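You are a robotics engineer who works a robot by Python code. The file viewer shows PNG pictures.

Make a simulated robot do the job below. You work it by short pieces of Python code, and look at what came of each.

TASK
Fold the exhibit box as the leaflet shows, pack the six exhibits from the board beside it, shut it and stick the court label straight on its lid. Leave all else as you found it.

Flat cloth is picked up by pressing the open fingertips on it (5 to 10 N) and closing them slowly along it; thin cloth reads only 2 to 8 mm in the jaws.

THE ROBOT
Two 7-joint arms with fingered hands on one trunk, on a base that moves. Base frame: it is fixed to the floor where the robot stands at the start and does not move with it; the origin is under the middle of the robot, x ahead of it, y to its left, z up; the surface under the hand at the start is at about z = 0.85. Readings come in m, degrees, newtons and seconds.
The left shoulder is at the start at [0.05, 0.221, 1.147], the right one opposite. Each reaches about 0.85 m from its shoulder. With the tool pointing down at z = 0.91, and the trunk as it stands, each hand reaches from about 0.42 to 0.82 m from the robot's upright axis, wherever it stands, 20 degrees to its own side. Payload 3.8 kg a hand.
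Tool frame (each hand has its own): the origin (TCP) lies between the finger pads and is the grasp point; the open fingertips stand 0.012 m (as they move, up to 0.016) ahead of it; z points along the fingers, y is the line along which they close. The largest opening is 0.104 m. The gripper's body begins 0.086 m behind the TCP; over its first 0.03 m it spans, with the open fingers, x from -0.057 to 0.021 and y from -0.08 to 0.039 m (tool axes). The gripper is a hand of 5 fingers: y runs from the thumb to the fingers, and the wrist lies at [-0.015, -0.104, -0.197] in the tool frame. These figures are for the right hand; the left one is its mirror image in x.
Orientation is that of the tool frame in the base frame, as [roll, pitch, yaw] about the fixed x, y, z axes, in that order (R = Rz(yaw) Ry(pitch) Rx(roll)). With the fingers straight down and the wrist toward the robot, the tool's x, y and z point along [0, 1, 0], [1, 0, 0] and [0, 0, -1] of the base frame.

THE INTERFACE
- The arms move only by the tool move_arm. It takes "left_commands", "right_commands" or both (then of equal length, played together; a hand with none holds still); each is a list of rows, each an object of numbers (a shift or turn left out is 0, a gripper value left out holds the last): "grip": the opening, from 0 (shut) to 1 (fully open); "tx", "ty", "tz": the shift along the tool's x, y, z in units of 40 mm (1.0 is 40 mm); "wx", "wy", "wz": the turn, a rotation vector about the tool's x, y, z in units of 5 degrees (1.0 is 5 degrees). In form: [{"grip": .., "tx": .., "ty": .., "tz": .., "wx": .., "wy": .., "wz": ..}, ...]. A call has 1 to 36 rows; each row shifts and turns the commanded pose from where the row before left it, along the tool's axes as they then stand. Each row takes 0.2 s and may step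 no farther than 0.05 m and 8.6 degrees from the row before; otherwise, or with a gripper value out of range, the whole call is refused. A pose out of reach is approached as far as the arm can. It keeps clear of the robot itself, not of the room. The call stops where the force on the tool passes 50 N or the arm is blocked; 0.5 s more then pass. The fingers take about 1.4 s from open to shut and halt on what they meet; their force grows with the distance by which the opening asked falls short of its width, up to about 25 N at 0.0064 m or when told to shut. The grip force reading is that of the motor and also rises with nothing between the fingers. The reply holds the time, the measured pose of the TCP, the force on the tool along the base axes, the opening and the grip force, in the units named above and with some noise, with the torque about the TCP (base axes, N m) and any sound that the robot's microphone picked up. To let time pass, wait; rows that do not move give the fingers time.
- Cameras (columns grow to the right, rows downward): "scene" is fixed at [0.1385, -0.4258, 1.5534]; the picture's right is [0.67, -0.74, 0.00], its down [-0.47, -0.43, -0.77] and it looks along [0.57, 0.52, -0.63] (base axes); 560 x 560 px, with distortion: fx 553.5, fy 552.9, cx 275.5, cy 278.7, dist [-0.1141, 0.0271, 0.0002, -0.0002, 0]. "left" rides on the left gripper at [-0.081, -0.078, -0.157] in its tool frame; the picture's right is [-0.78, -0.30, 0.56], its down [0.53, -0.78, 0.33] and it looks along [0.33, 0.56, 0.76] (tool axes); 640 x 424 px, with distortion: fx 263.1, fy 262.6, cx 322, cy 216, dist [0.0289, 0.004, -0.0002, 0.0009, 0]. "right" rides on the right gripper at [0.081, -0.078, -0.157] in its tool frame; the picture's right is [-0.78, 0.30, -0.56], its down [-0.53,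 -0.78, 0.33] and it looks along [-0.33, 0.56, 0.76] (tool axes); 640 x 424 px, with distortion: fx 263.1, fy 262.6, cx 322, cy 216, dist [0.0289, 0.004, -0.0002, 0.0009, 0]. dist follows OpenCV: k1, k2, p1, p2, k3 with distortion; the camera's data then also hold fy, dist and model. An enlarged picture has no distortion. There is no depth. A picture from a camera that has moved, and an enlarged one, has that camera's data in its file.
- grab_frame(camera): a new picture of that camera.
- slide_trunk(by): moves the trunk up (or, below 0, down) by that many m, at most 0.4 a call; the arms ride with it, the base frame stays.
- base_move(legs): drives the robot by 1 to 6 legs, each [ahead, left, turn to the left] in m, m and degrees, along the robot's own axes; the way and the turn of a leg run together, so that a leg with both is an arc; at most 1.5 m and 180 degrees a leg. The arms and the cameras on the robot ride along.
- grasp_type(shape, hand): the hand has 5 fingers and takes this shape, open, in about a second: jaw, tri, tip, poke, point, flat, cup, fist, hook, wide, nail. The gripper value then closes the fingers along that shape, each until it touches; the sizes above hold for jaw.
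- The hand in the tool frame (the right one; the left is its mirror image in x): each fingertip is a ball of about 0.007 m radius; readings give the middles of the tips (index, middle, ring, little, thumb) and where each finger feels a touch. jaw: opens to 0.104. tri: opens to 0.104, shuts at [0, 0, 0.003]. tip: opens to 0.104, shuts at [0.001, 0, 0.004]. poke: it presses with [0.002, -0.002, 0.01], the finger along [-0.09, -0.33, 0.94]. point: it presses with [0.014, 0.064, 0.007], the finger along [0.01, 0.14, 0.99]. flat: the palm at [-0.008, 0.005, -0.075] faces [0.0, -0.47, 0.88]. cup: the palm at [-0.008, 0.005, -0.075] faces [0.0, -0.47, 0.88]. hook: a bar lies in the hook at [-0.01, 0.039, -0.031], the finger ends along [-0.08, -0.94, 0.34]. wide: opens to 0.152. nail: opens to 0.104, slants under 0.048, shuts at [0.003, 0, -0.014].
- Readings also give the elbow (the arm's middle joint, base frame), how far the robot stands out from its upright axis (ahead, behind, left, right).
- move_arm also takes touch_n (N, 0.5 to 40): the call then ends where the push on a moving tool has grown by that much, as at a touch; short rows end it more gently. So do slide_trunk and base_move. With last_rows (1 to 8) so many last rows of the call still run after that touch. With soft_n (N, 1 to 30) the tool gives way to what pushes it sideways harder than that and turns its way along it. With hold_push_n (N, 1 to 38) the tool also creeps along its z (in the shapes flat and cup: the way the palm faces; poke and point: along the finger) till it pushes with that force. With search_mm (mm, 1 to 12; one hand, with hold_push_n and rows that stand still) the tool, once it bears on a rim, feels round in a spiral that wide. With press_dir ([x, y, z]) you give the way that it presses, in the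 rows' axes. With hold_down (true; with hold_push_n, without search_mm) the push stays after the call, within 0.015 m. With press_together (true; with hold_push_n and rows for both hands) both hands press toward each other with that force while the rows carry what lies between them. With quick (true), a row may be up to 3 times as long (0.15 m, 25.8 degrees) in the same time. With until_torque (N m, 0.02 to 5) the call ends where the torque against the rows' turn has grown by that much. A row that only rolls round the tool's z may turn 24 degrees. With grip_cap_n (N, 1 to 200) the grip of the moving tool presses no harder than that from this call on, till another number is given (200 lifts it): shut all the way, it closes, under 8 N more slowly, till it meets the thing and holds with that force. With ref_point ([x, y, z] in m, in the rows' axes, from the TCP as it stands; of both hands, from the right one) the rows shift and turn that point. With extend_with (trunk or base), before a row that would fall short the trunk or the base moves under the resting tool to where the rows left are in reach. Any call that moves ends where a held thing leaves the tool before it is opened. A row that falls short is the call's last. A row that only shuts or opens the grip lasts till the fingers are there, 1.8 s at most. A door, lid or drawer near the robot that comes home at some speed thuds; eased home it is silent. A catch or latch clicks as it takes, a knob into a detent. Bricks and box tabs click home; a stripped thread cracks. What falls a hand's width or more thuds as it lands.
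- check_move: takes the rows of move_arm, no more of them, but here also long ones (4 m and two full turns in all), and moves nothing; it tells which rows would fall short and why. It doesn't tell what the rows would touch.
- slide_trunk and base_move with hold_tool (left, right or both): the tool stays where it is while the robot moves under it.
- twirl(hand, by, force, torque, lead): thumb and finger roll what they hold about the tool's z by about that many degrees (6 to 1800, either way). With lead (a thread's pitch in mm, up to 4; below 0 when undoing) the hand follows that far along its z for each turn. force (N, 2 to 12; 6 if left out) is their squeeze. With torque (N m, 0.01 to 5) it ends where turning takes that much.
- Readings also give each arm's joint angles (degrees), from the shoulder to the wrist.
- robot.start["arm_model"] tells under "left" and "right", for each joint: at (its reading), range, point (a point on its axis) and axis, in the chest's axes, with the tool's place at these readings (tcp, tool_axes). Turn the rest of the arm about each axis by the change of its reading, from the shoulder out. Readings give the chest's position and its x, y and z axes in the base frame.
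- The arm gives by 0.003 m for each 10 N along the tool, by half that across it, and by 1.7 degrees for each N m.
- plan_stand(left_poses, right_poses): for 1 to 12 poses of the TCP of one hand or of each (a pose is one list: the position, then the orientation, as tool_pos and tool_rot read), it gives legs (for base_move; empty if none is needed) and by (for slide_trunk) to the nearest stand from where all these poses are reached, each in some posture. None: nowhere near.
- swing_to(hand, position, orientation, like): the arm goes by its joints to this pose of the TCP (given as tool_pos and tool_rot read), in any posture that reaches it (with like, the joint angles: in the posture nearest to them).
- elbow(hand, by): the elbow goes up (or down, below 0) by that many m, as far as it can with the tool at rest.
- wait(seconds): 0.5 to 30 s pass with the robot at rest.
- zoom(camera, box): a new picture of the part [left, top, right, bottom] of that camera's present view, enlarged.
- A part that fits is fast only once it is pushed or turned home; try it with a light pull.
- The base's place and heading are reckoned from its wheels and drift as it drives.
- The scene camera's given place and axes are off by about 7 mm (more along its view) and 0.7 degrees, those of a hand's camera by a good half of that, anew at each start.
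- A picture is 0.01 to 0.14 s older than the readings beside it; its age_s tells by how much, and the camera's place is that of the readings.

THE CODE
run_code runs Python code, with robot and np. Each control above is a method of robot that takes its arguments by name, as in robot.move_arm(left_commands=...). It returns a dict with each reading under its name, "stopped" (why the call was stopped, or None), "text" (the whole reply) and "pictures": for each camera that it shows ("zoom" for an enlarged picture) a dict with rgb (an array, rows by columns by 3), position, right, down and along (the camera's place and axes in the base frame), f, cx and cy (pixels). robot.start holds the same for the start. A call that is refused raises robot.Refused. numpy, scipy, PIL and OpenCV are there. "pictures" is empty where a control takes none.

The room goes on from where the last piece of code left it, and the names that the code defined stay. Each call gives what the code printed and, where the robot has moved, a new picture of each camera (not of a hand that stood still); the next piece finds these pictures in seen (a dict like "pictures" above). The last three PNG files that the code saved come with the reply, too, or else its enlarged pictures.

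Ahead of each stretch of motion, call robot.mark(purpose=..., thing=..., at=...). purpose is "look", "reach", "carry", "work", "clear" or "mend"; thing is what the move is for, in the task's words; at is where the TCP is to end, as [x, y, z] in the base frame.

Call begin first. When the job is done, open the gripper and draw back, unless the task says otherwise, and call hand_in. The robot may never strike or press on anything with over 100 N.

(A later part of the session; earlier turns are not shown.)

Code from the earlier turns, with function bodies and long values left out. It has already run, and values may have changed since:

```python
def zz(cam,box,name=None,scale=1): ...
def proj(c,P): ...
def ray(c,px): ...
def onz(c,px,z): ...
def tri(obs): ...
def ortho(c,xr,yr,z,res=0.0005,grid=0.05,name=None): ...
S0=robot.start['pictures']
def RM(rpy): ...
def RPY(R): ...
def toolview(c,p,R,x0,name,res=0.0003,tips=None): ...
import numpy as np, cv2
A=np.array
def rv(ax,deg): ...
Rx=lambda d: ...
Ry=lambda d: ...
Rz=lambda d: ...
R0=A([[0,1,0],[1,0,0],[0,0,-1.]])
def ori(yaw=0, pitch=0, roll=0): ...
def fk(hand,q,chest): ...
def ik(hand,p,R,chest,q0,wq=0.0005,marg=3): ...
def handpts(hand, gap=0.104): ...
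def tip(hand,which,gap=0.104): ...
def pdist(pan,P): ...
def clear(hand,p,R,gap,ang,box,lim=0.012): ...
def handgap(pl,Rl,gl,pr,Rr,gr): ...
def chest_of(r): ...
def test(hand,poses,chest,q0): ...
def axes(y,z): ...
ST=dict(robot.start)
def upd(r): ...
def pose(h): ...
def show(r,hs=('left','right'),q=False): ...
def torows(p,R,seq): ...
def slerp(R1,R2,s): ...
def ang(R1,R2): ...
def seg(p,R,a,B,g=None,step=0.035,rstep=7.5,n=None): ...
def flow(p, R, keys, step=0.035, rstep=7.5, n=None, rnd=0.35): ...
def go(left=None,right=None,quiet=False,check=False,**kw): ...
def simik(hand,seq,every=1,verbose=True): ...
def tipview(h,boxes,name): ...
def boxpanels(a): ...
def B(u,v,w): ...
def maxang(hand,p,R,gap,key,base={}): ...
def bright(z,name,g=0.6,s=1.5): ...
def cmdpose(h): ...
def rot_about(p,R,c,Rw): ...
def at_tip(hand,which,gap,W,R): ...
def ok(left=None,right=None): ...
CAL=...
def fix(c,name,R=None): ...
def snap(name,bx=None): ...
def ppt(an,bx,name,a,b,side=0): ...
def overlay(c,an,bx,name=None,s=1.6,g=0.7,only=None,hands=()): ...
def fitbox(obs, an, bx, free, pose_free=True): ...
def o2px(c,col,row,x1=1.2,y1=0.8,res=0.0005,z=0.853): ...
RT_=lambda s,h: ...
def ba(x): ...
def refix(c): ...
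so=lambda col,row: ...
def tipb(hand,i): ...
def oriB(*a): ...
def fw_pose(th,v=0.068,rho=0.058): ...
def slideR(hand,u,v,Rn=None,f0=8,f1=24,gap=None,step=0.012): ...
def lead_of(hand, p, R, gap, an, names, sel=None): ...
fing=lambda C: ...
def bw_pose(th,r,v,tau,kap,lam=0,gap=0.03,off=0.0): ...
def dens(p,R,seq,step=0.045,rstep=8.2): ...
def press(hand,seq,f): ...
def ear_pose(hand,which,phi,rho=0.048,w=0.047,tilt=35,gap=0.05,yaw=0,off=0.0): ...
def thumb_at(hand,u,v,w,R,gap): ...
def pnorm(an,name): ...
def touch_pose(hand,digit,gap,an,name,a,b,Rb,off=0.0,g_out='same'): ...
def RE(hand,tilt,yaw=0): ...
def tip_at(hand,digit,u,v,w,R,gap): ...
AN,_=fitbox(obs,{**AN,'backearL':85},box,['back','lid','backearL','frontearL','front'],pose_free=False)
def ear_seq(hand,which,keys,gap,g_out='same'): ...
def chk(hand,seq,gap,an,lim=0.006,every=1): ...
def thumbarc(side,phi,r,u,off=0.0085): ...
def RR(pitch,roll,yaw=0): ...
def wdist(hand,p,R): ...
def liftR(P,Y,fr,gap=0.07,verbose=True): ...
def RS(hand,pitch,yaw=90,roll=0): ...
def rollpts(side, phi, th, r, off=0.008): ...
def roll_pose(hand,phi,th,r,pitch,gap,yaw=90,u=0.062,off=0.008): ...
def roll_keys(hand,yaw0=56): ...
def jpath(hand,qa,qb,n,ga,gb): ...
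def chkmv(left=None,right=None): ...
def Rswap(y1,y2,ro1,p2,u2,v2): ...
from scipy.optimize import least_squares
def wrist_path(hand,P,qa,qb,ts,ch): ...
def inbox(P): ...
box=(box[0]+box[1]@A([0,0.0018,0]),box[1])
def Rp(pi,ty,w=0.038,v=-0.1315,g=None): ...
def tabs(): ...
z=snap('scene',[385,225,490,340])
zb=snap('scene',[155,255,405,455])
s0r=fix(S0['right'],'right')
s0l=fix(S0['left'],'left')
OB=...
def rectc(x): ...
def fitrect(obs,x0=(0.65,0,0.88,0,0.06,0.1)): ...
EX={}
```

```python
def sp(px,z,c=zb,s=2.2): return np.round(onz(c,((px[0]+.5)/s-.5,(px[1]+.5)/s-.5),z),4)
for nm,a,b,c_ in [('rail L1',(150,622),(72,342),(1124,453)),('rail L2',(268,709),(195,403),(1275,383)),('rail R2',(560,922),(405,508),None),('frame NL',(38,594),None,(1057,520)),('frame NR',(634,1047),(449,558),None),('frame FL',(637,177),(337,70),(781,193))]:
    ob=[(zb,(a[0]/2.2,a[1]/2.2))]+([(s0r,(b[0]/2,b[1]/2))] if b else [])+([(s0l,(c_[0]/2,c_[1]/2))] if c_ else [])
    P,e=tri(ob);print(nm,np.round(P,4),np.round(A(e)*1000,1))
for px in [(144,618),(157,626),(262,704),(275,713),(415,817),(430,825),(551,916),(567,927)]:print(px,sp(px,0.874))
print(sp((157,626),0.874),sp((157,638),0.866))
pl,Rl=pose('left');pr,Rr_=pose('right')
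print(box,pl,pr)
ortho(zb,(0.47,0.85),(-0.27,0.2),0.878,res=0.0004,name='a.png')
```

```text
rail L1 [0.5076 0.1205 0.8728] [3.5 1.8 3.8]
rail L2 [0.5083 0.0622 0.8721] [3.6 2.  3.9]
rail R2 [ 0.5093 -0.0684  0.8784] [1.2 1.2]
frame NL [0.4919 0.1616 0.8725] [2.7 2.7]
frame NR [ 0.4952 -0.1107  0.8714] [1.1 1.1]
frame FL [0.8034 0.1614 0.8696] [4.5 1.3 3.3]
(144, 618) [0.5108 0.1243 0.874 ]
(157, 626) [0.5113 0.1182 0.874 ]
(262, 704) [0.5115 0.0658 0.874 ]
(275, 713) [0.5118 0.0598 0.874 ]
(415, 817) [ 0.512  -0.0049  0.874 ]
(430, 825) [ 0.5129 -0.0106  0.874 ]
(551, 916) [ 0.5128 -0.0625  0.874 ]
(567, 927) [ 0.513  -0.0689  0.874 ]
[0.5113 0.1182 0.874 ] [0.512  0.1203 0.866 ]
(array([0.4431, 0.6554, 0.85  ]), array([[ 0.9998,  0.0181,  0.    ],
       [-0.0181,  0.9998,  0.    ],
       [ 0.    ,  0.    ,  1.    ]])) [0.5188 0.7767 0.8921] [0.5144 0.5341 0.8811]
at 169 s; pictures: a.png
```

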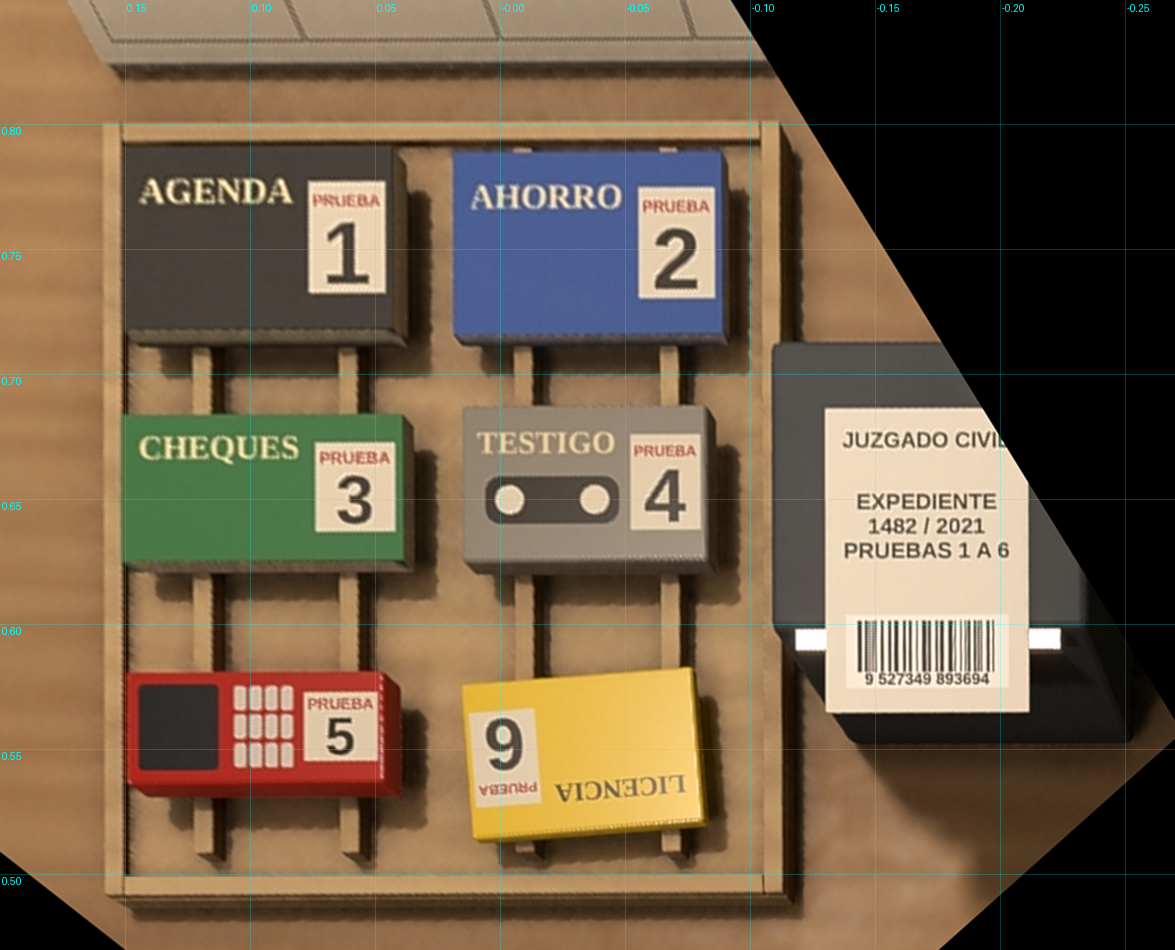

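```python
pl,Rl=pose('left');pr,Rr_=pose('right')
GL=(inbox(pl),box[1].T@Rl);GR=(inbox(pr),box[1].T@Rr_)
def held(bx): return [(bx[0]+bx[1]@G[0],bx[1]@G[1],None) for G in (GL,GR)]
path=[(0,0,0.012,0),(0.012,0.003,0.022,0.1),(0.038,0.009,0.025,0.3),(0.06,0.013,0.025,0.5),(0.067,0.014,0.025,0.54)]
H=[held((box[0]+A(d[:3]),Rz(d[3])@box[1])) for d in path]
HH=H;H=0.0725
L=[h[0] for h in HH];Rr2=[h[1] for h in HH]
print(chkmv(left=L,right=Rr2))
robot.mark(purpose='carry',thing='exhibit box',at=[0.622,0.222,0.881])
r=go(left=L,right=Rr2);print(r.get('heard'))
```

```text
every row is in reach
t 170.4 stopped: None [('left_touch', [[-0.0065, 0.0084, 0.0045], [0.0123, 0.0091, 0.0033], [0.028, 0.0085, -0.0015], [0.0432, 0.0055, -0.0122], [-0.0012, -0.001, -0.0006]]), ('right_touch', [[0.0052, 0.0042, 0.005], [-0.0121, 0.0048, 0.0057], [-0.0285, 0.0047, 0.0011], None, [0.0, -0.0051, 0.0009]])]
  left [0.5834, 0.7926, 0.9152] [-172.9, 0.5, -0.6] F [-0.1, -2.4, 0.6] T [-0.07, 0.04, -0.07] gap 0.0102 gf 25.1 
  right [0.5835, 0.5495, 0.9039] [-168.8, -0.2, 178.6] F [-1.1, 1.5, 0.1] T [0.05, 0.01, 0.04] gap 0.0093 gf 9.0 
  >> ["left joints allow a turn about the tool's z of: [120.0, -130.0]", "right joints allow a turn about the tool's z of: [100.0, -80.0]"]
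    left off aim [-1.3  1.2 -1.9] 0.5
    right off aim [ 1.   0.7 -2.2] 0.6
None
at 170 s; pictures: scene, right, left
```

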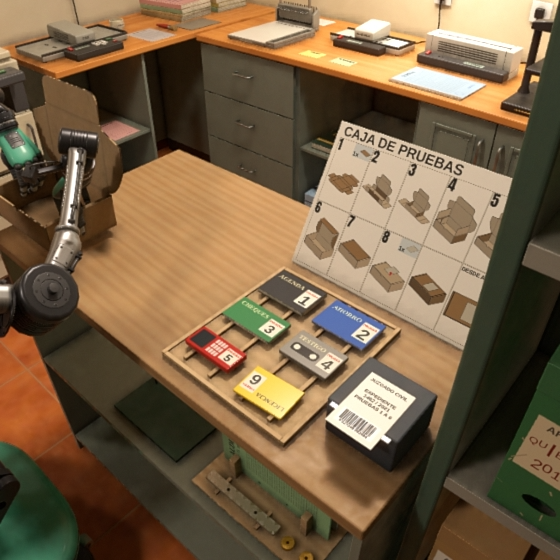

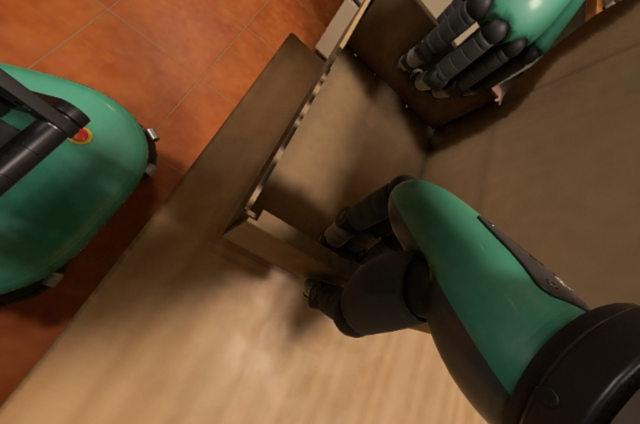

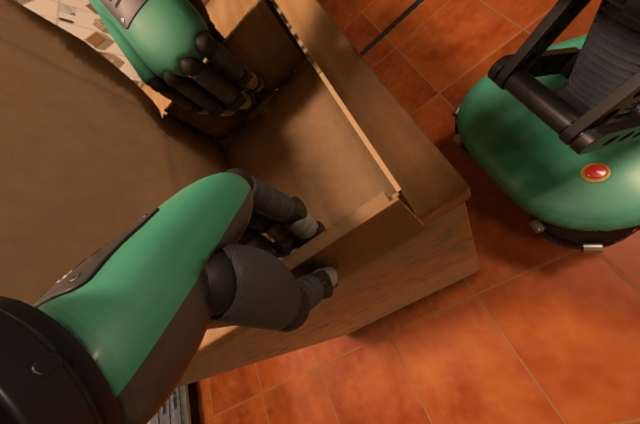

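```python
print(ST['stands out'])
r=upd(robot.base_move(legs=[[0.042,-0.325,0.5]]));show(r);print(ST['robot x, y, heading'])
pl,Rl=pose('left');pr,Rr_=pose('right')
dz=[0.008,0.016,0.021,0.024]
r=go(left=[(pl-A([0,0,d]),Rl,None) for d in dz],right=[(pr-A([0,0,d]),Rr_,None) for d in dz]);print(r.get('heard'))
pl,Rl=pose('left');pr,Rr_=pose('right')
Rb=Rl@GL[1].T;yaw=np.degrees(np.arctan2((pl-pr)[1],(pl-pr)[0])-np.arctan2((GL[0]-GR[0])[1],(GL[0]-GR[0])[0]))
o=(pl+pr)/2-Rz(yaw)@(GL[0]+GR[0])/2;print(o,yaw)
box=(A([o[0],o[1],0.85]),Rz(yaw))
c=snap('scene',[80,130,300,350]); overlay(c,AN,box,'a.png',s=1.6)
cl=snap('left'); overlay(cl,AN,box,'c.png',s=1.6)
cr=snap('right'); overlay(cr,AN,box,'b.png',s=1.6)
```

```text
[0.571, 0.332, 0.491, 0.363]
t 172.9 stopped: None [('left_touch', [[-0.0048, 0.009, 0.0036], [0.0112, 0.0086, 0.004], [0.027, 0.0081, -0.0013], [0.0436, 0.0059, -0.0119], [-0.0016, -0.0008, -0.0004]]), ('right_touch', [[0.0049, 0.0033, 0.0051], [-0.0117, 0.0036, 0.0048], [-0.0278, 0.0035, 0.0017], None, [-0.0005, -0.0062, 0.0012]])]
  left [0.6226, 0.4702, 0.9148] [-172.8, 0.5, 0.1] F [0.0, -0.7, -0.9] T [-0.04, 0.03, -0.14] gap 0.0105 gf 25.0 
  right [0.626, 0.2302, 0.9043] [-168.9, -0.3, 179.4] F [0.1, 1.6, -0.5] T [0.07, 0.01, 0.0] gap 0.0068 gf 8.9 
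[0.1198, 0.2409, 0.2]
t 174.1 stopped: None [('left_touch', [[-0.0049, 0.0092, 0.0032], [0.0108, 0.0095, 0.004], [0.0272, 0.0077, -0.0012], [0.043, 0.0055, -0.0116], [-0.0012, -0.0011, 0.0007]]), ('right_touch', [[0.0055, 0.005, 0.005], [-0.0105, 0.004, 0.0052], [-0.0281, 0.0045, 0.0009], None, [0.0005, -0.0064, 0.0011]])]
  left [0.6229, 0.4709, 0.8928] [-173.1, 0.5, 0.0] F [-0.6, -1.0, 5.3] T [-0.07, 0.05, -0.11] gap 0.0102 gf 25.0 
  right [0.6258, 0.2311, 0.8819] [-169.0, 0.0, 179.4] F [1.3, 1.5, 4.2] T [0.03, -0.01, 0.0] gap 0.0067 gf 8.8 
  >> ["left joints allow a turn about the tool's z of: [120.0, -130.0]", "right joints allow a turn about the tool's z of: [110.0, -80.0]"]
    left off aim [0.3 0.7 2. ] 0.3
    right off aim [-0.2  0.9  1.6] 0.3
None
[0.5509 0.3488 0.8508] 0.6937360595231745
at 174 s; pictures: scene, right, left, a.png, c.png, b.png
```

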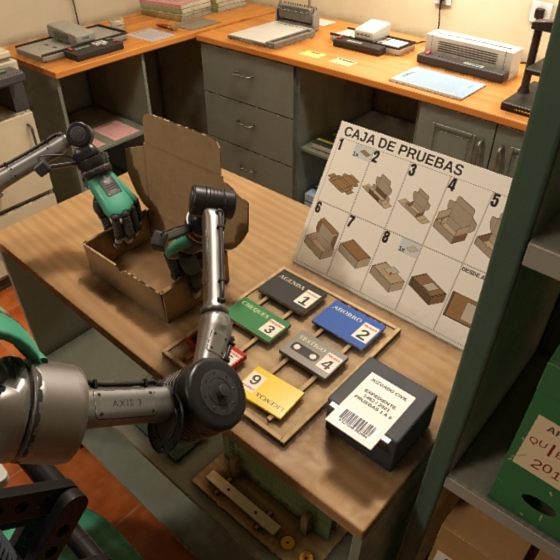

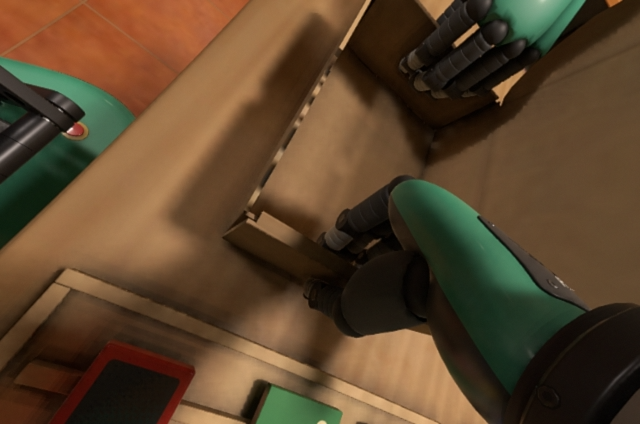

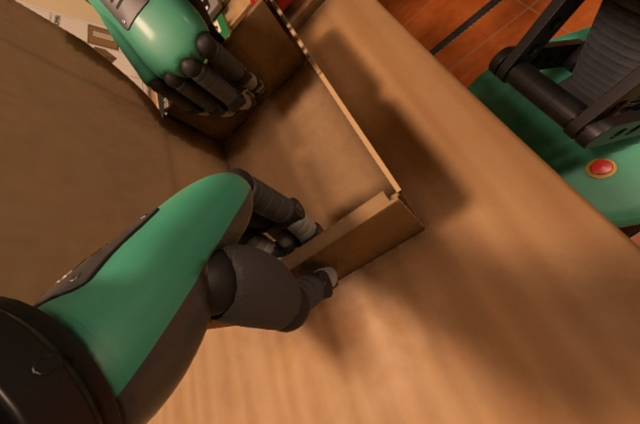

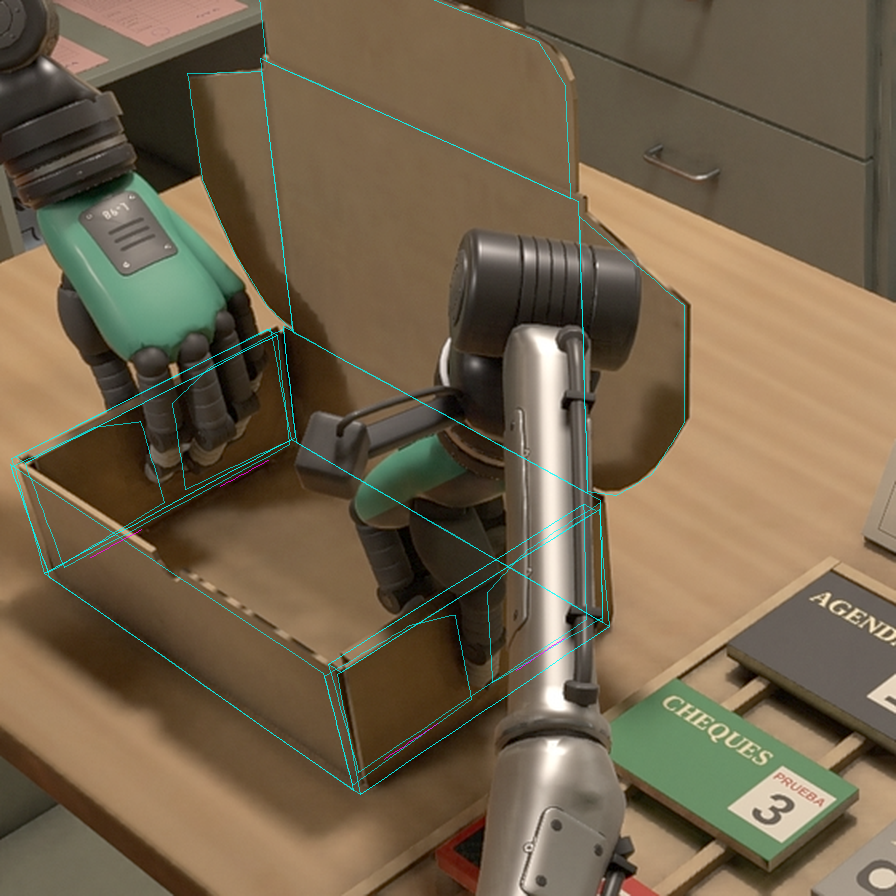

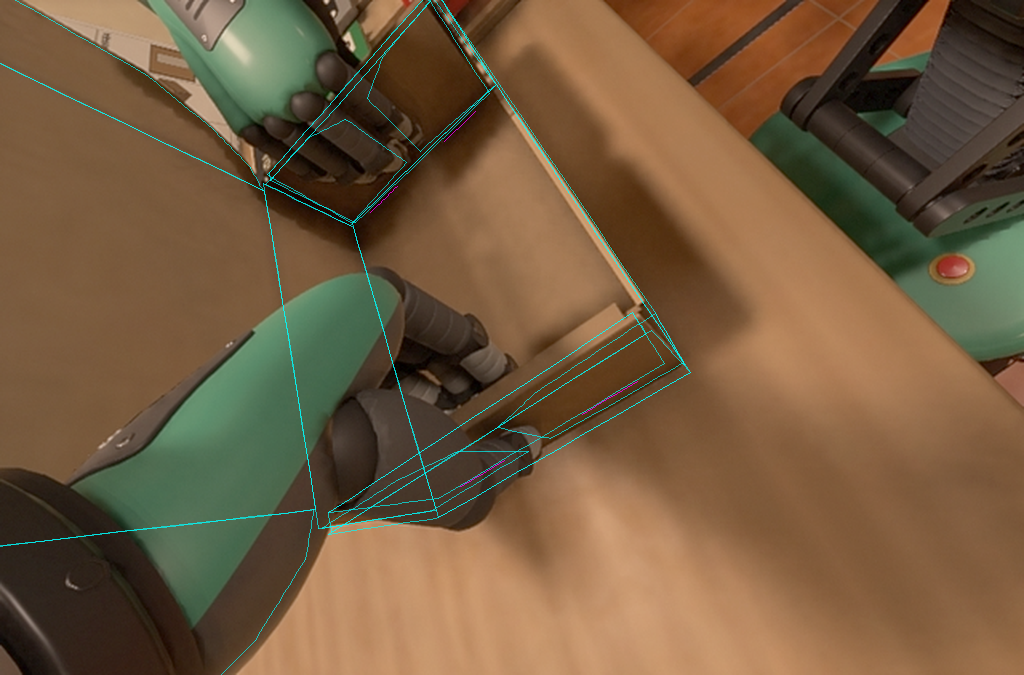

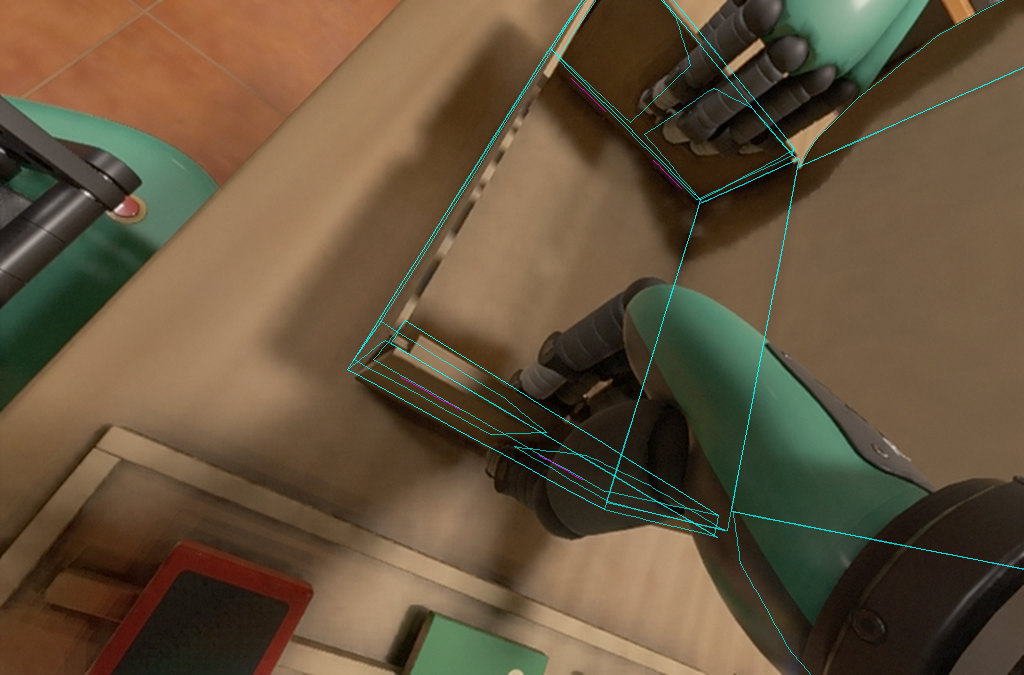

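```python
zl=snap('left',[365,170,445,240]); bright(zl,'a.png',0.7,1.5)
zr=snap('right',[205,185,295,255]); bright(zr,'b.png',0.6,1.5)
zs=snap('scene',[75,195,245,335]); bright(zs,'c.png',0.7,2)
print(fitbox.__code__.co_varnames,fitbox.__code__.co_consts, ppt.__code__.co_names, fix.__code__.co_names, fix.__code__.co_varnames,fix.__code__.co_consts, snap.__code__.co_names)
```

```text
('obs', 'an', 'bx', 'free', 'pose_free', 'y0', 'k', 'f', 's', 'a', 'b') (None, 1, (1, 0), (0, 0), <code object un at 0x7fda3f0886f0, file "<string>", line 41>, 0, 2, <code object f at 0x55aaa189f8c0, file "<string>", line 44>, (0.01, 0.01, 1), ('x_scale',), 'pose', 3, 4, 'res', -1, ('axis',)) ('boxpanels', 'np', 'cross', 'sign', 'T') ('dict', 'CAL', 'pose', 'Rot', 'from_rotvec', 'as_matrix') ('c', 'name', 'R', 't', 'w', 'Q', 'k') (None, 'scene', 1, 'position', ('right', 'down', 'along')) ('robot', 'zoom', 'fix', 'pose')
at 174 s; pictures: a.png, b.png, c.png
```

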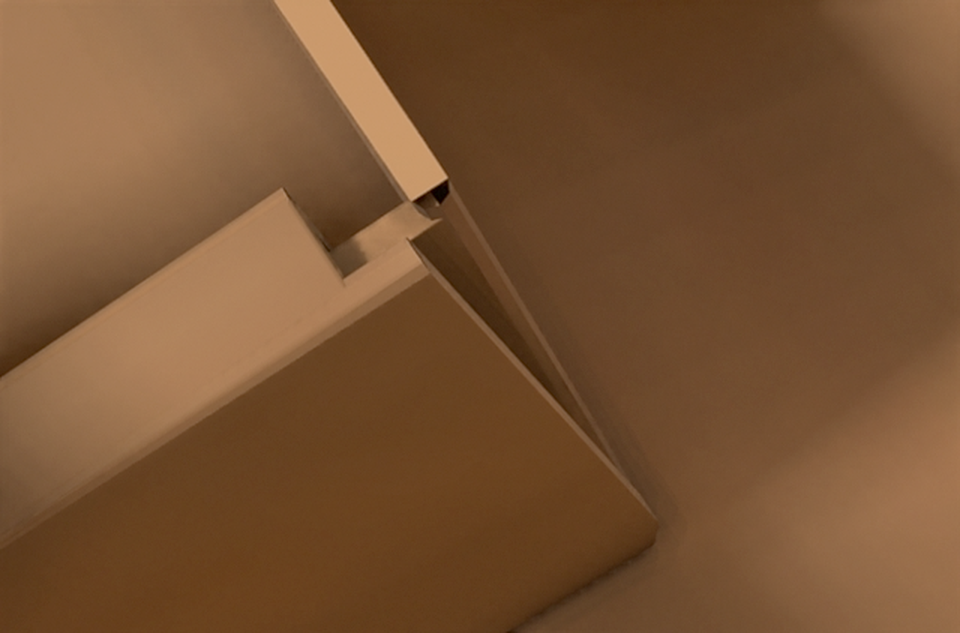

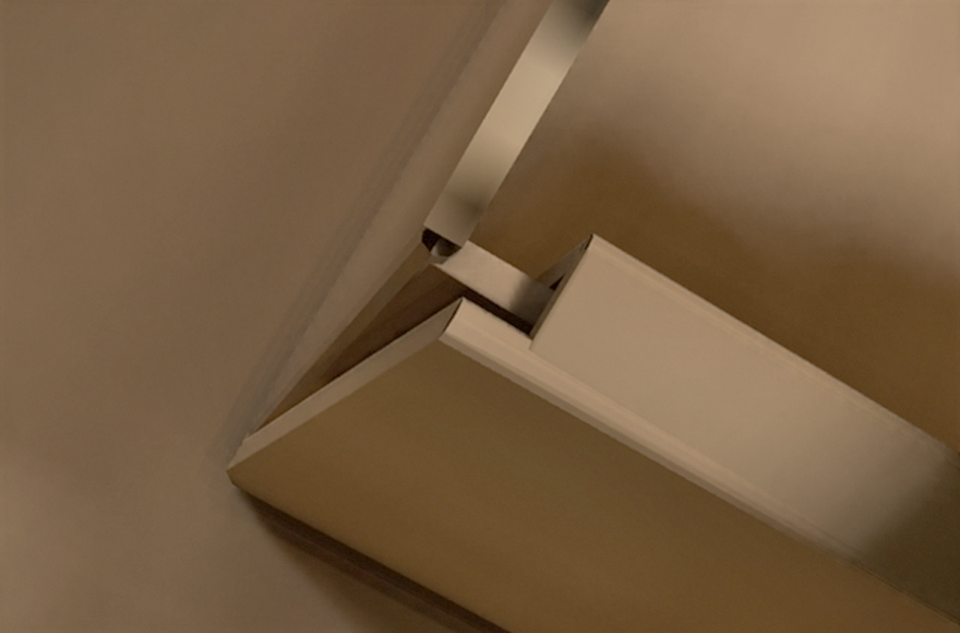

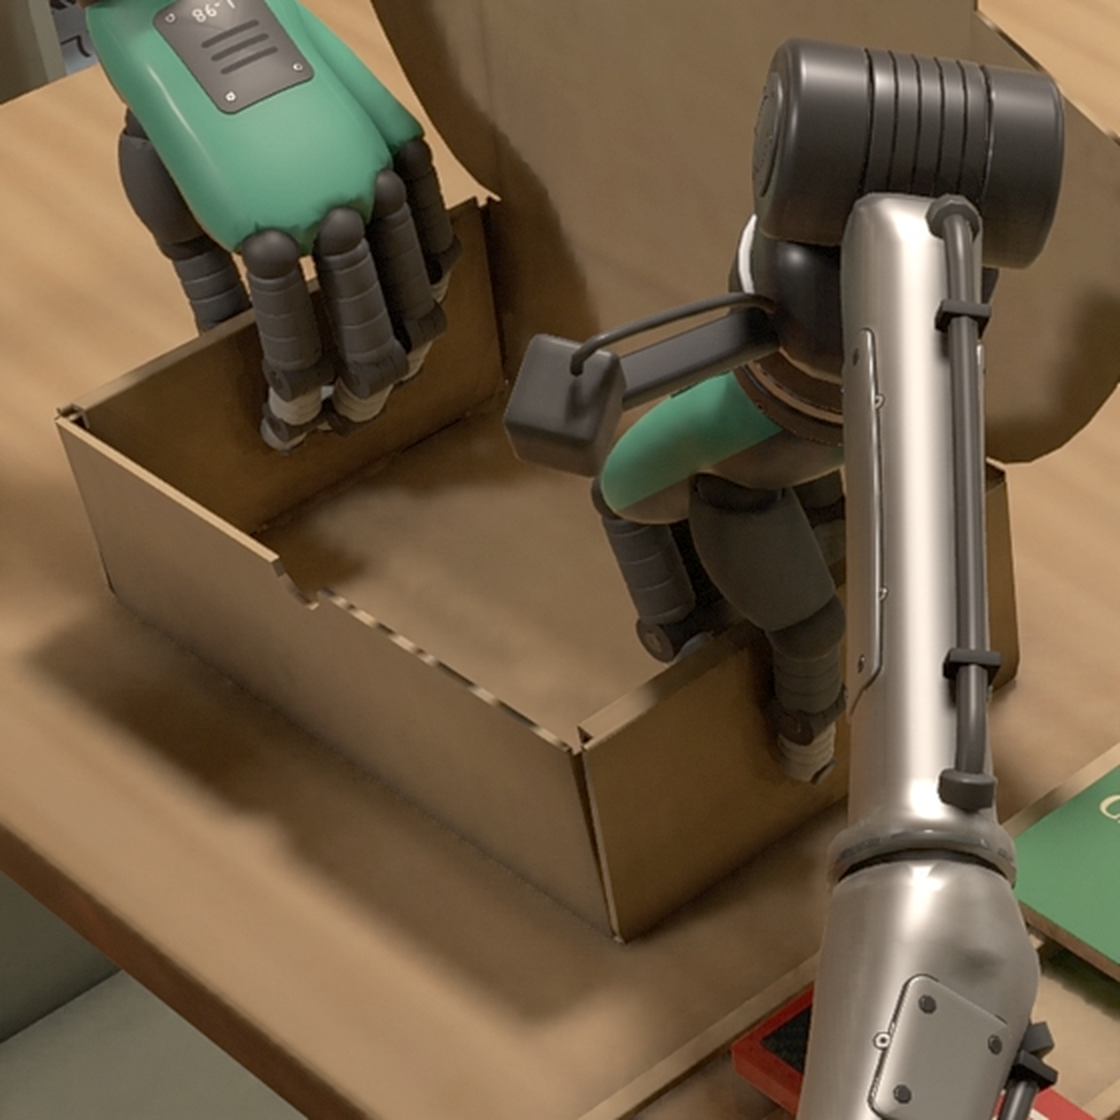

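```python
def pxs(px,s): return ((px[0]+.5)/s-.5,(px[1]+.5)/s-.5)
def rayerr(c,px,P): return np.cross(P-c['position'],ray(c,px))
ob=[(zl,pxs((658,525),1.5),(0,0.1265,0.0015)),(zl,pxs((430,273),1.5),(0,0.1265,0.0735)),(zr,pxs((227,472),1.5),(0,-0.1265,0.0015)),(zr,pxs((440,338),1.5),(0,-0.1265,0.0735))]
def fitpose(ob,x0):
    f=lambda x:np.concatenate([rayerr(c,px,A([x[0],x[1],0.85])+Rz(x[2])@A(P)) for c,px,P in ob])*1000
    s=least_squares(f,x0,x_scale=[.01,.01,1]);return s.x,np.round(np.linalg.norm(s.fun.reshape(-1,3),axis=1),1)
x,e=fitpose(ob,[0.55,0.349,0]);print(x,e)
obs=[(zs,pxs((622,941),2),(0,-0.1265,0.0015)),(zs,pxs((586,752),2),(0,-0.1265,0.0735)),(zs,pxs((1018,677),2),(0.159,-0.1265,0.0015)),(zs,pxs((112,592),2),(-0.0015,0.1205,0.0015))]
xs,e=fitpose(obs,[0.55,0.349,0]);print(xs,e)
cr=snap('right');cl=snap('left')
P,e=tri([(cr,pxs((108,426),1.6)),(zb,pxs((38,594),2.2))]);print(P,e)
```

```text
[0.5534 0.3451 1.4887] [3.1 2.8 3.1 2.6]
[0.5558 0.3516 0.584 ] [1.2 0.8 1.6 0.5]
[0.499  0.1686 0.8641] [7.959344965667292e-05, 7.959344965678996e-05]
at 174 s; pictures: 368_zoom.png, 369_zoom.png
```

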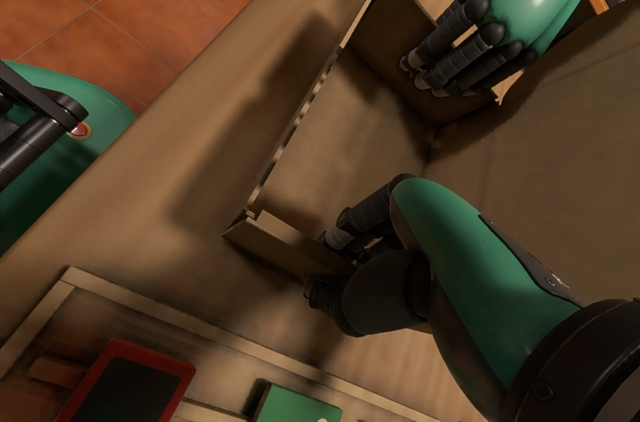

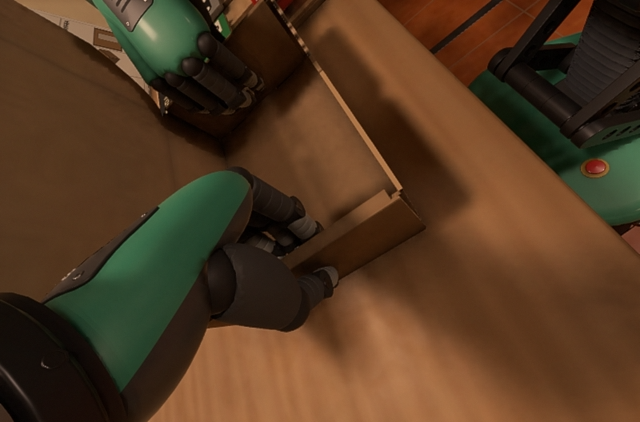

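```python
z1=snap('scene',[255,405,300,450]); bright(z1,'a.png',0.7,1.8)
z2=snap('scene',[365,315,410,360]); bright(z2,'b.png',0.7,1.8)
z3=snap('scene',[290,345,350,405]); bright(z3,'c.png',0.7,1.8)
```

```text
at 174 s; pictures: a.png, b.png, c.png
```

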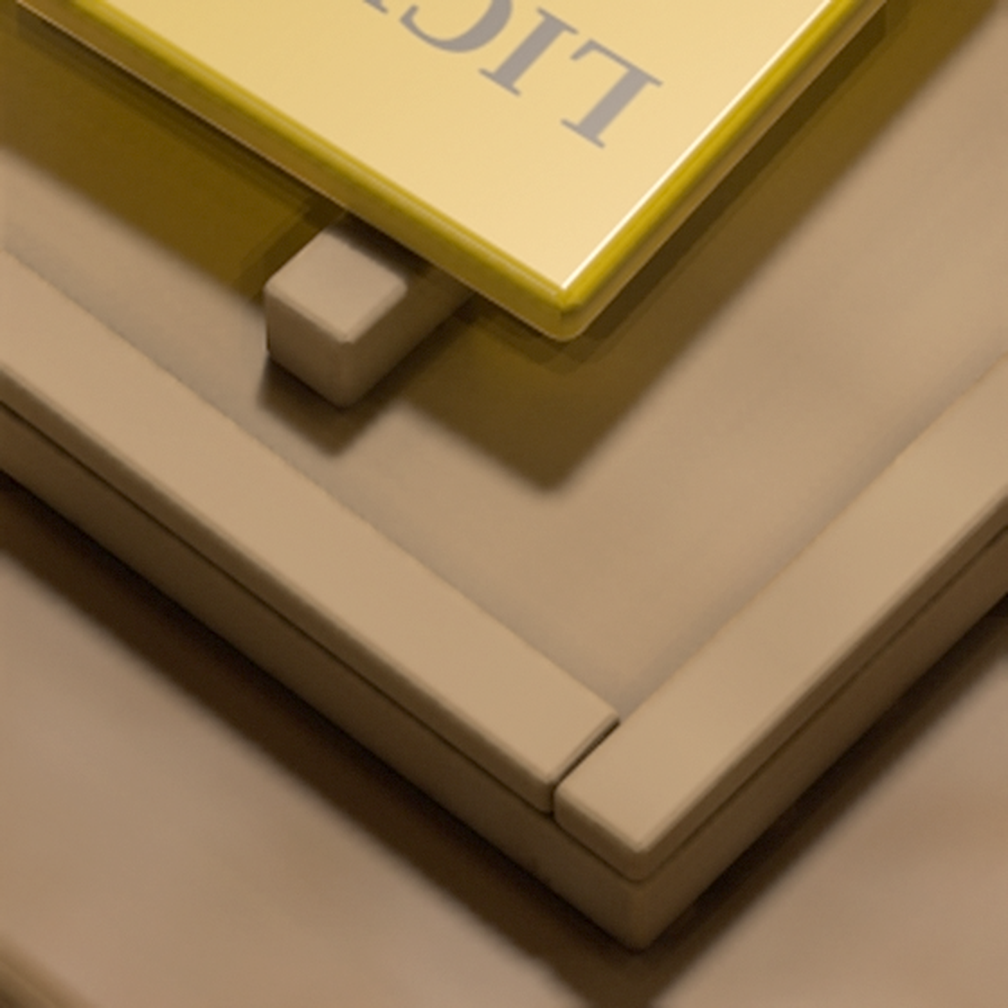

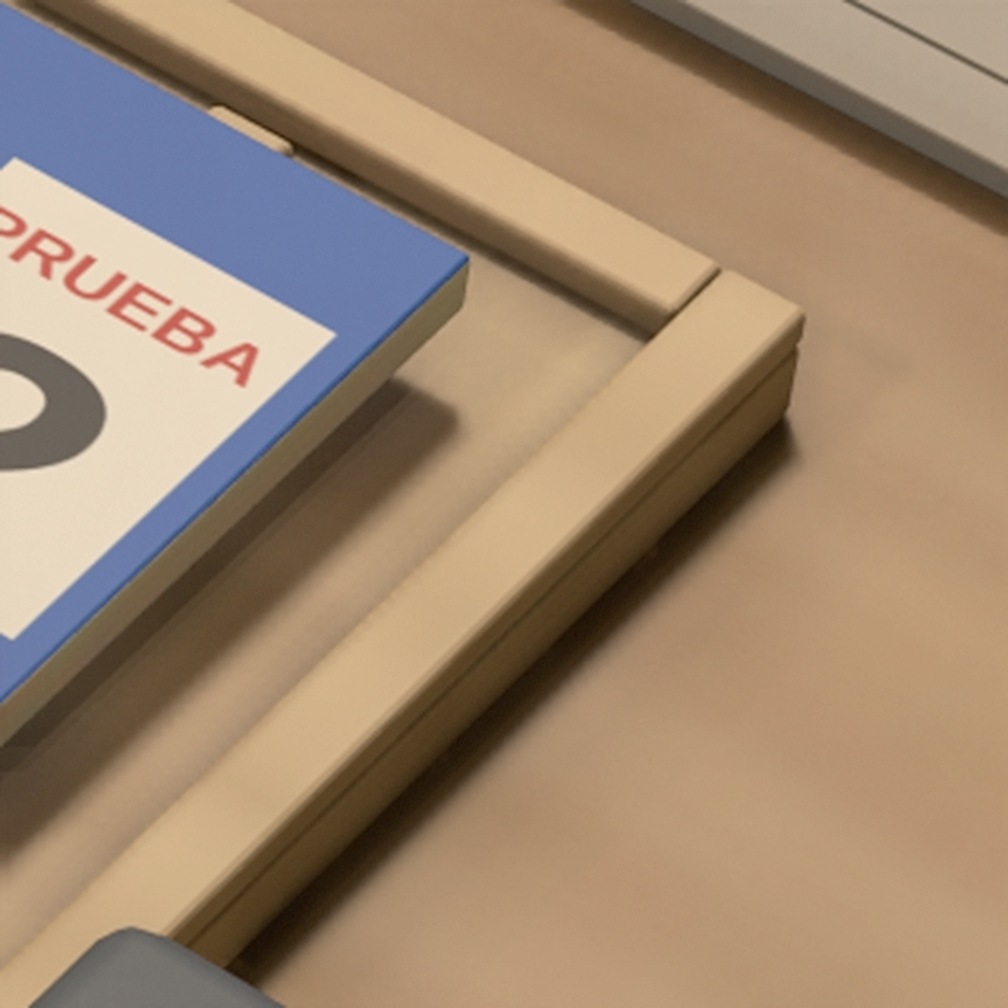

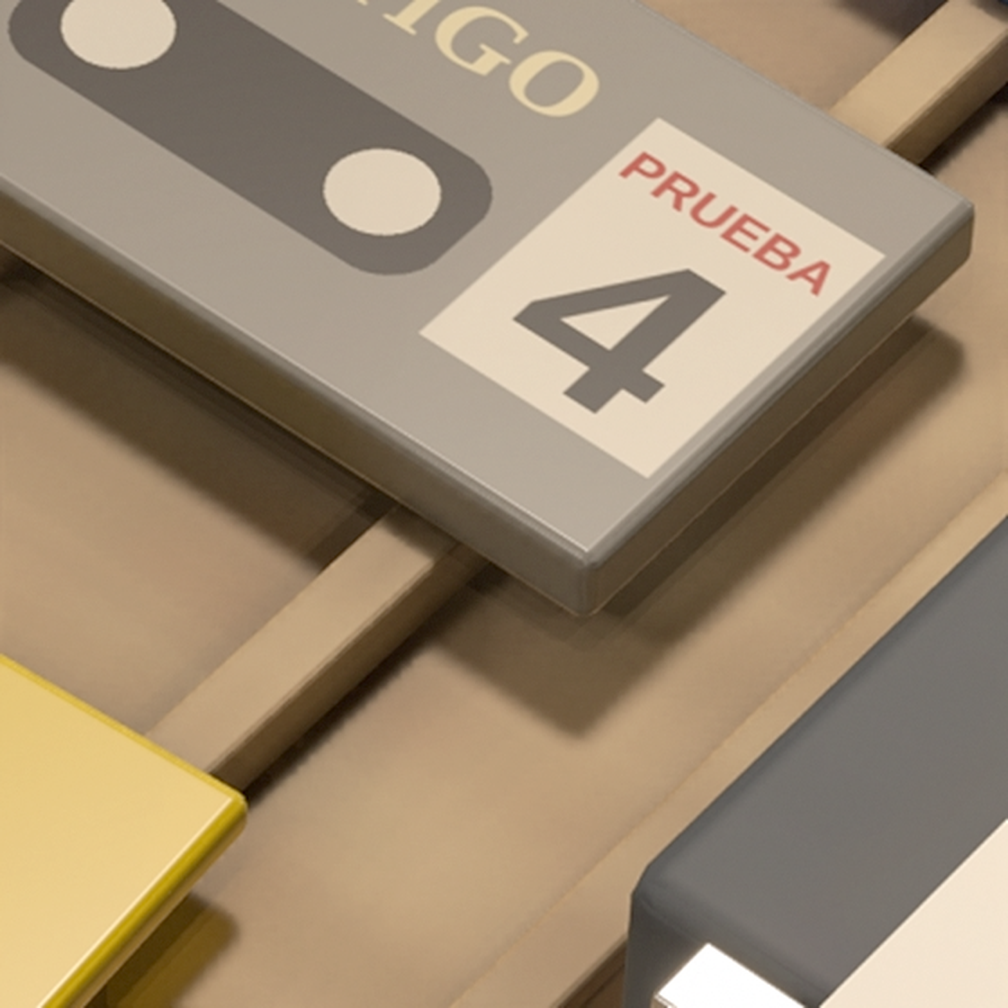

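```python
def vedge(c,s,pb,pt,zb_):
    P=onz(c,pxs(pb,s),zb_);d=ray(c,pxs(pt,s));o=c['position'];t=((P-o)[:2]@d[:2])/(d[:2]@d[:2]);return round((o+t*d)[2],4)
print('floor',vedge(z1,1.8,(639,951),(640,880),0.85),'rim',vedge(z1,1.8,(639,951),(641,850),0.85))
zf=0.858
print('rail',vedge(z1,1.8,(344,408),(346,340),zf))
print('lic',vedge(z1,1.8,(565,342),(567,290),0.866))
print('ahorro',vedge(z2,1.8,(463,304),(468,256),0.866))
print('cass',vedge(z3,1.8,(587,617),(589,553),0.866))
print(vedge(zb,2.2,(722,423),(722,409),0.866),vedge(zb,2.2,(558,560),(558,549),0.866),vedge(zb,2.2,(361,702),(361,685),0.866))
print('right cam: frame NL on rim',onz(cr,pxs((108,426),1.6),0.862),'scene',onz(zb,pxs((38,594),2.2),0.862))
print('start cams', onz(s0l,pxs((1057,520),2),0.862))
```

```text
floor 0.858 rim 0.8614
rail 0.8655
lic 0.8717
ahorro 0.8713
cass 0.8752
0.873 0.8715 0.8743
right cam: frame NL on rim [0.4986 0.1684 0.862 ] scene [0.5    0.1705 0.862 ]
start cams [0.4912 0.1611 0.862 ]
at 174 s; pictures: none, as the robot has not moved
```

```python
TH={1:0.0075,2:0.0058,3:0.0058,4:0.0098,5:0.010,6:0.006}
def fitrect2(obs,z,x0=(0.65,0,0,0.06,0.1)):
    def f(x):
        C=rectc([x[0],x[1],z,x[2],x[3],x[4]]);out=[]
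        for c,sc,pts in obs:
            for P,px in zip(C,pts):
                if px is not None:out+=list((onz(c,pxs(px,sc),z)-P)[:2]*1000)
        return A(out)
    s=least_squares(f,x0,x_scale=[.01,.01,1,.01,.01]);x=s.x;return A([x[0],x[1],z,x[2],x[3],x[4]]),np.sqrt(np.mean(s.fun**2)*2)
for k in range(1,7):
    x,e=fitrect2([(zb,2.2,OB[k]['s'])],0.866+TH[k]);x[:2]-=[0.0015,0.002];EX[k]=x;print(k,np.round(x,4),round(e,2))
box=(A([0.5538,0.3468,0.85]),Rz(0.9))
def grasp_pose(k,dz=0):
    x=EX[k];R=Rz(x[3])@R0;c=A([x[0],x[1],0.866+TH[k]/2])
    return c+R@A([0.009,0,-0.0028])+A([0,0,dz]),R,x[4]+0.016
pr,Rr_=pose('right');g=grasp_pose(1,0.05)
kr=[(pr+A([0,0,0.002]),Rr_,0.028),(pr+A([0,-0.006,0.045]),RS('right',-4,88),0.035),(B(0.066,-0.145,0.112),RS('right',0,72),0.045),
    (A([0.655,0.13,0.962]),ori(35),0.065),(A([0.735,0.105,0.945]),ori(5),g[2]),g]
sr=[kr[0],kr[0]]+flow(*kr[0][:2],kr[1:],step=0.035)
for i,s in enumerate(sr):print(i,np.round(s[0],3),round(float(wdist('right',*s[:2])),3),clear('right',*s,AN,box,0.012))
print(chkmv(right=sr+[grasp_pose(1)]))
simik('right',sr,3)
```

```text
1 [ 0.7566  0.0968  0.8735 -0.365   0.0742  0.1083] 0.93
2 [ 0.7563 -0.0338  0.8718  0.8158  0.0739  0.1086] 0.2
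3 [ 0.6573  0.0972  0.8718 -0.0462  0.0592  0.1136] 0.49
4 [ 0.6572 -0.0343  0.8758  0.8408  0.0602  0.0969] 0.37
5 [0.5591 0.0971 0.876  0.2699 0.0443 0.1037] 1.12
6 [ 0.5515 -0.0315  0.872   4.3522  0.061   0.0929] 0.39
0 [0.626 0.231 0.884] 0.532 {'frontearR': (6, (0, -26, -26)), 'sideR': (0, (0, -27, -37)), 'spineR': (1, (0, -27, -37)), 'innerR': (8, (0, -27, -37))}
1 [0.626 0.231 0.884] 0.532 {'frontearR': (6, (0, -26, -26)), 'sideR': (0, (0, -27, -37)), 'spineR': (1, (0, -27, -37)), 'innerR': (8, (0, -27, -37))}
2 [0.626 0.226 0.917] 0.523 {'innerR': (10, (-28, 25, 0))}
3 [0.625 0.218 0.938] 0.509 {'spineR': (10, (-11, 30, 4)), 'innerR': (9, (-11, 30, 4))}
4 [0.623 0.209 0.953] 0.491 {}
5 [0.625 0.197 0.961] 0.478 {}
6 [0.631 0.184 0.962] 0.47 {}
7 [0.637 0.17  0.962] 0.463 {}
8 [0.643 0.156 0.962] 0.457 {}
9 [0.65  0.143 0.962] 0.453 {}
10 [0.661 0.132 0.96 ] 0.454 {}
11 [0.677 0.123 0.957] 0.461 {}
12 [0.695 0.117 0.953] 0.474 {}
13 [0.715 0.111 0.949] 0.488 {}
14 [0.734 0.106 0.944] 0.504 {}
15 [0.757 0.106 0.923] 0.527 {}
every row is in reach
0 [ 68.  23. -57.  86.  76. -85. -37.] err 0.000 0.0 [ 0.42 -0.07  1.02]
3 [ 73.  32. -59.  93.  86. -78. -31.] err 0.000 0.0 [ 0.41 -0.11  1.05]
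6 [ 74.  43. -60. 104.  81. -70.  -8.] err 0.000 0.0 [ 0.39 -0.16  1.07]
9 [ 76.  49. -62. 108.  71. -68.  14.] err 0.000 0.0 [ 0.37 -0.18  1.08]
12 [ 79.  47. -67. 103.  59. -70.  34.] err 0.000 0.0 [ 0.38 -0.17  1.09]
15 [ 81.  37. -72.  88.  48. -72.  51.] err 0.000 0.0 [ 0.41 -0.13  1.09]
at 174 s; pictures: scene
```

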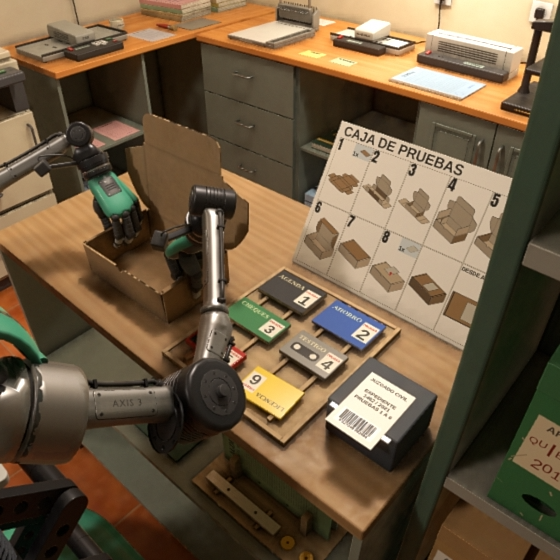

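```python
cs=snap('scene');bright(cs,'a.png',0.8,2)
def hdir(c,px): d=ray(c,px);return d[:2]/np.linalg.norm(d[:2])
def isect(c1,p1,c2,p2):
    d1,d2=hdir(c1,p1),hdir(c2,p2);t=np.linalg.solve(np.stack([d1,-d2],1),(c2['position']-c1['position'])[:2]);return c1['position'][:2]+t[0]*d1
print(cs['rgb'].shape,[np.round(np.degrees(np.arctan2(*hdir(s0r,p)[::-1])),1) for p in [(530,262),(638,245),(360,180),(630,4)]])
```

```text
(560, 560, 3) [np.float64(-57.5), np.float64(-57.4), np.float64(-27.9), np.float64(-27.8)]
at 174 s; pictures: a.png
```

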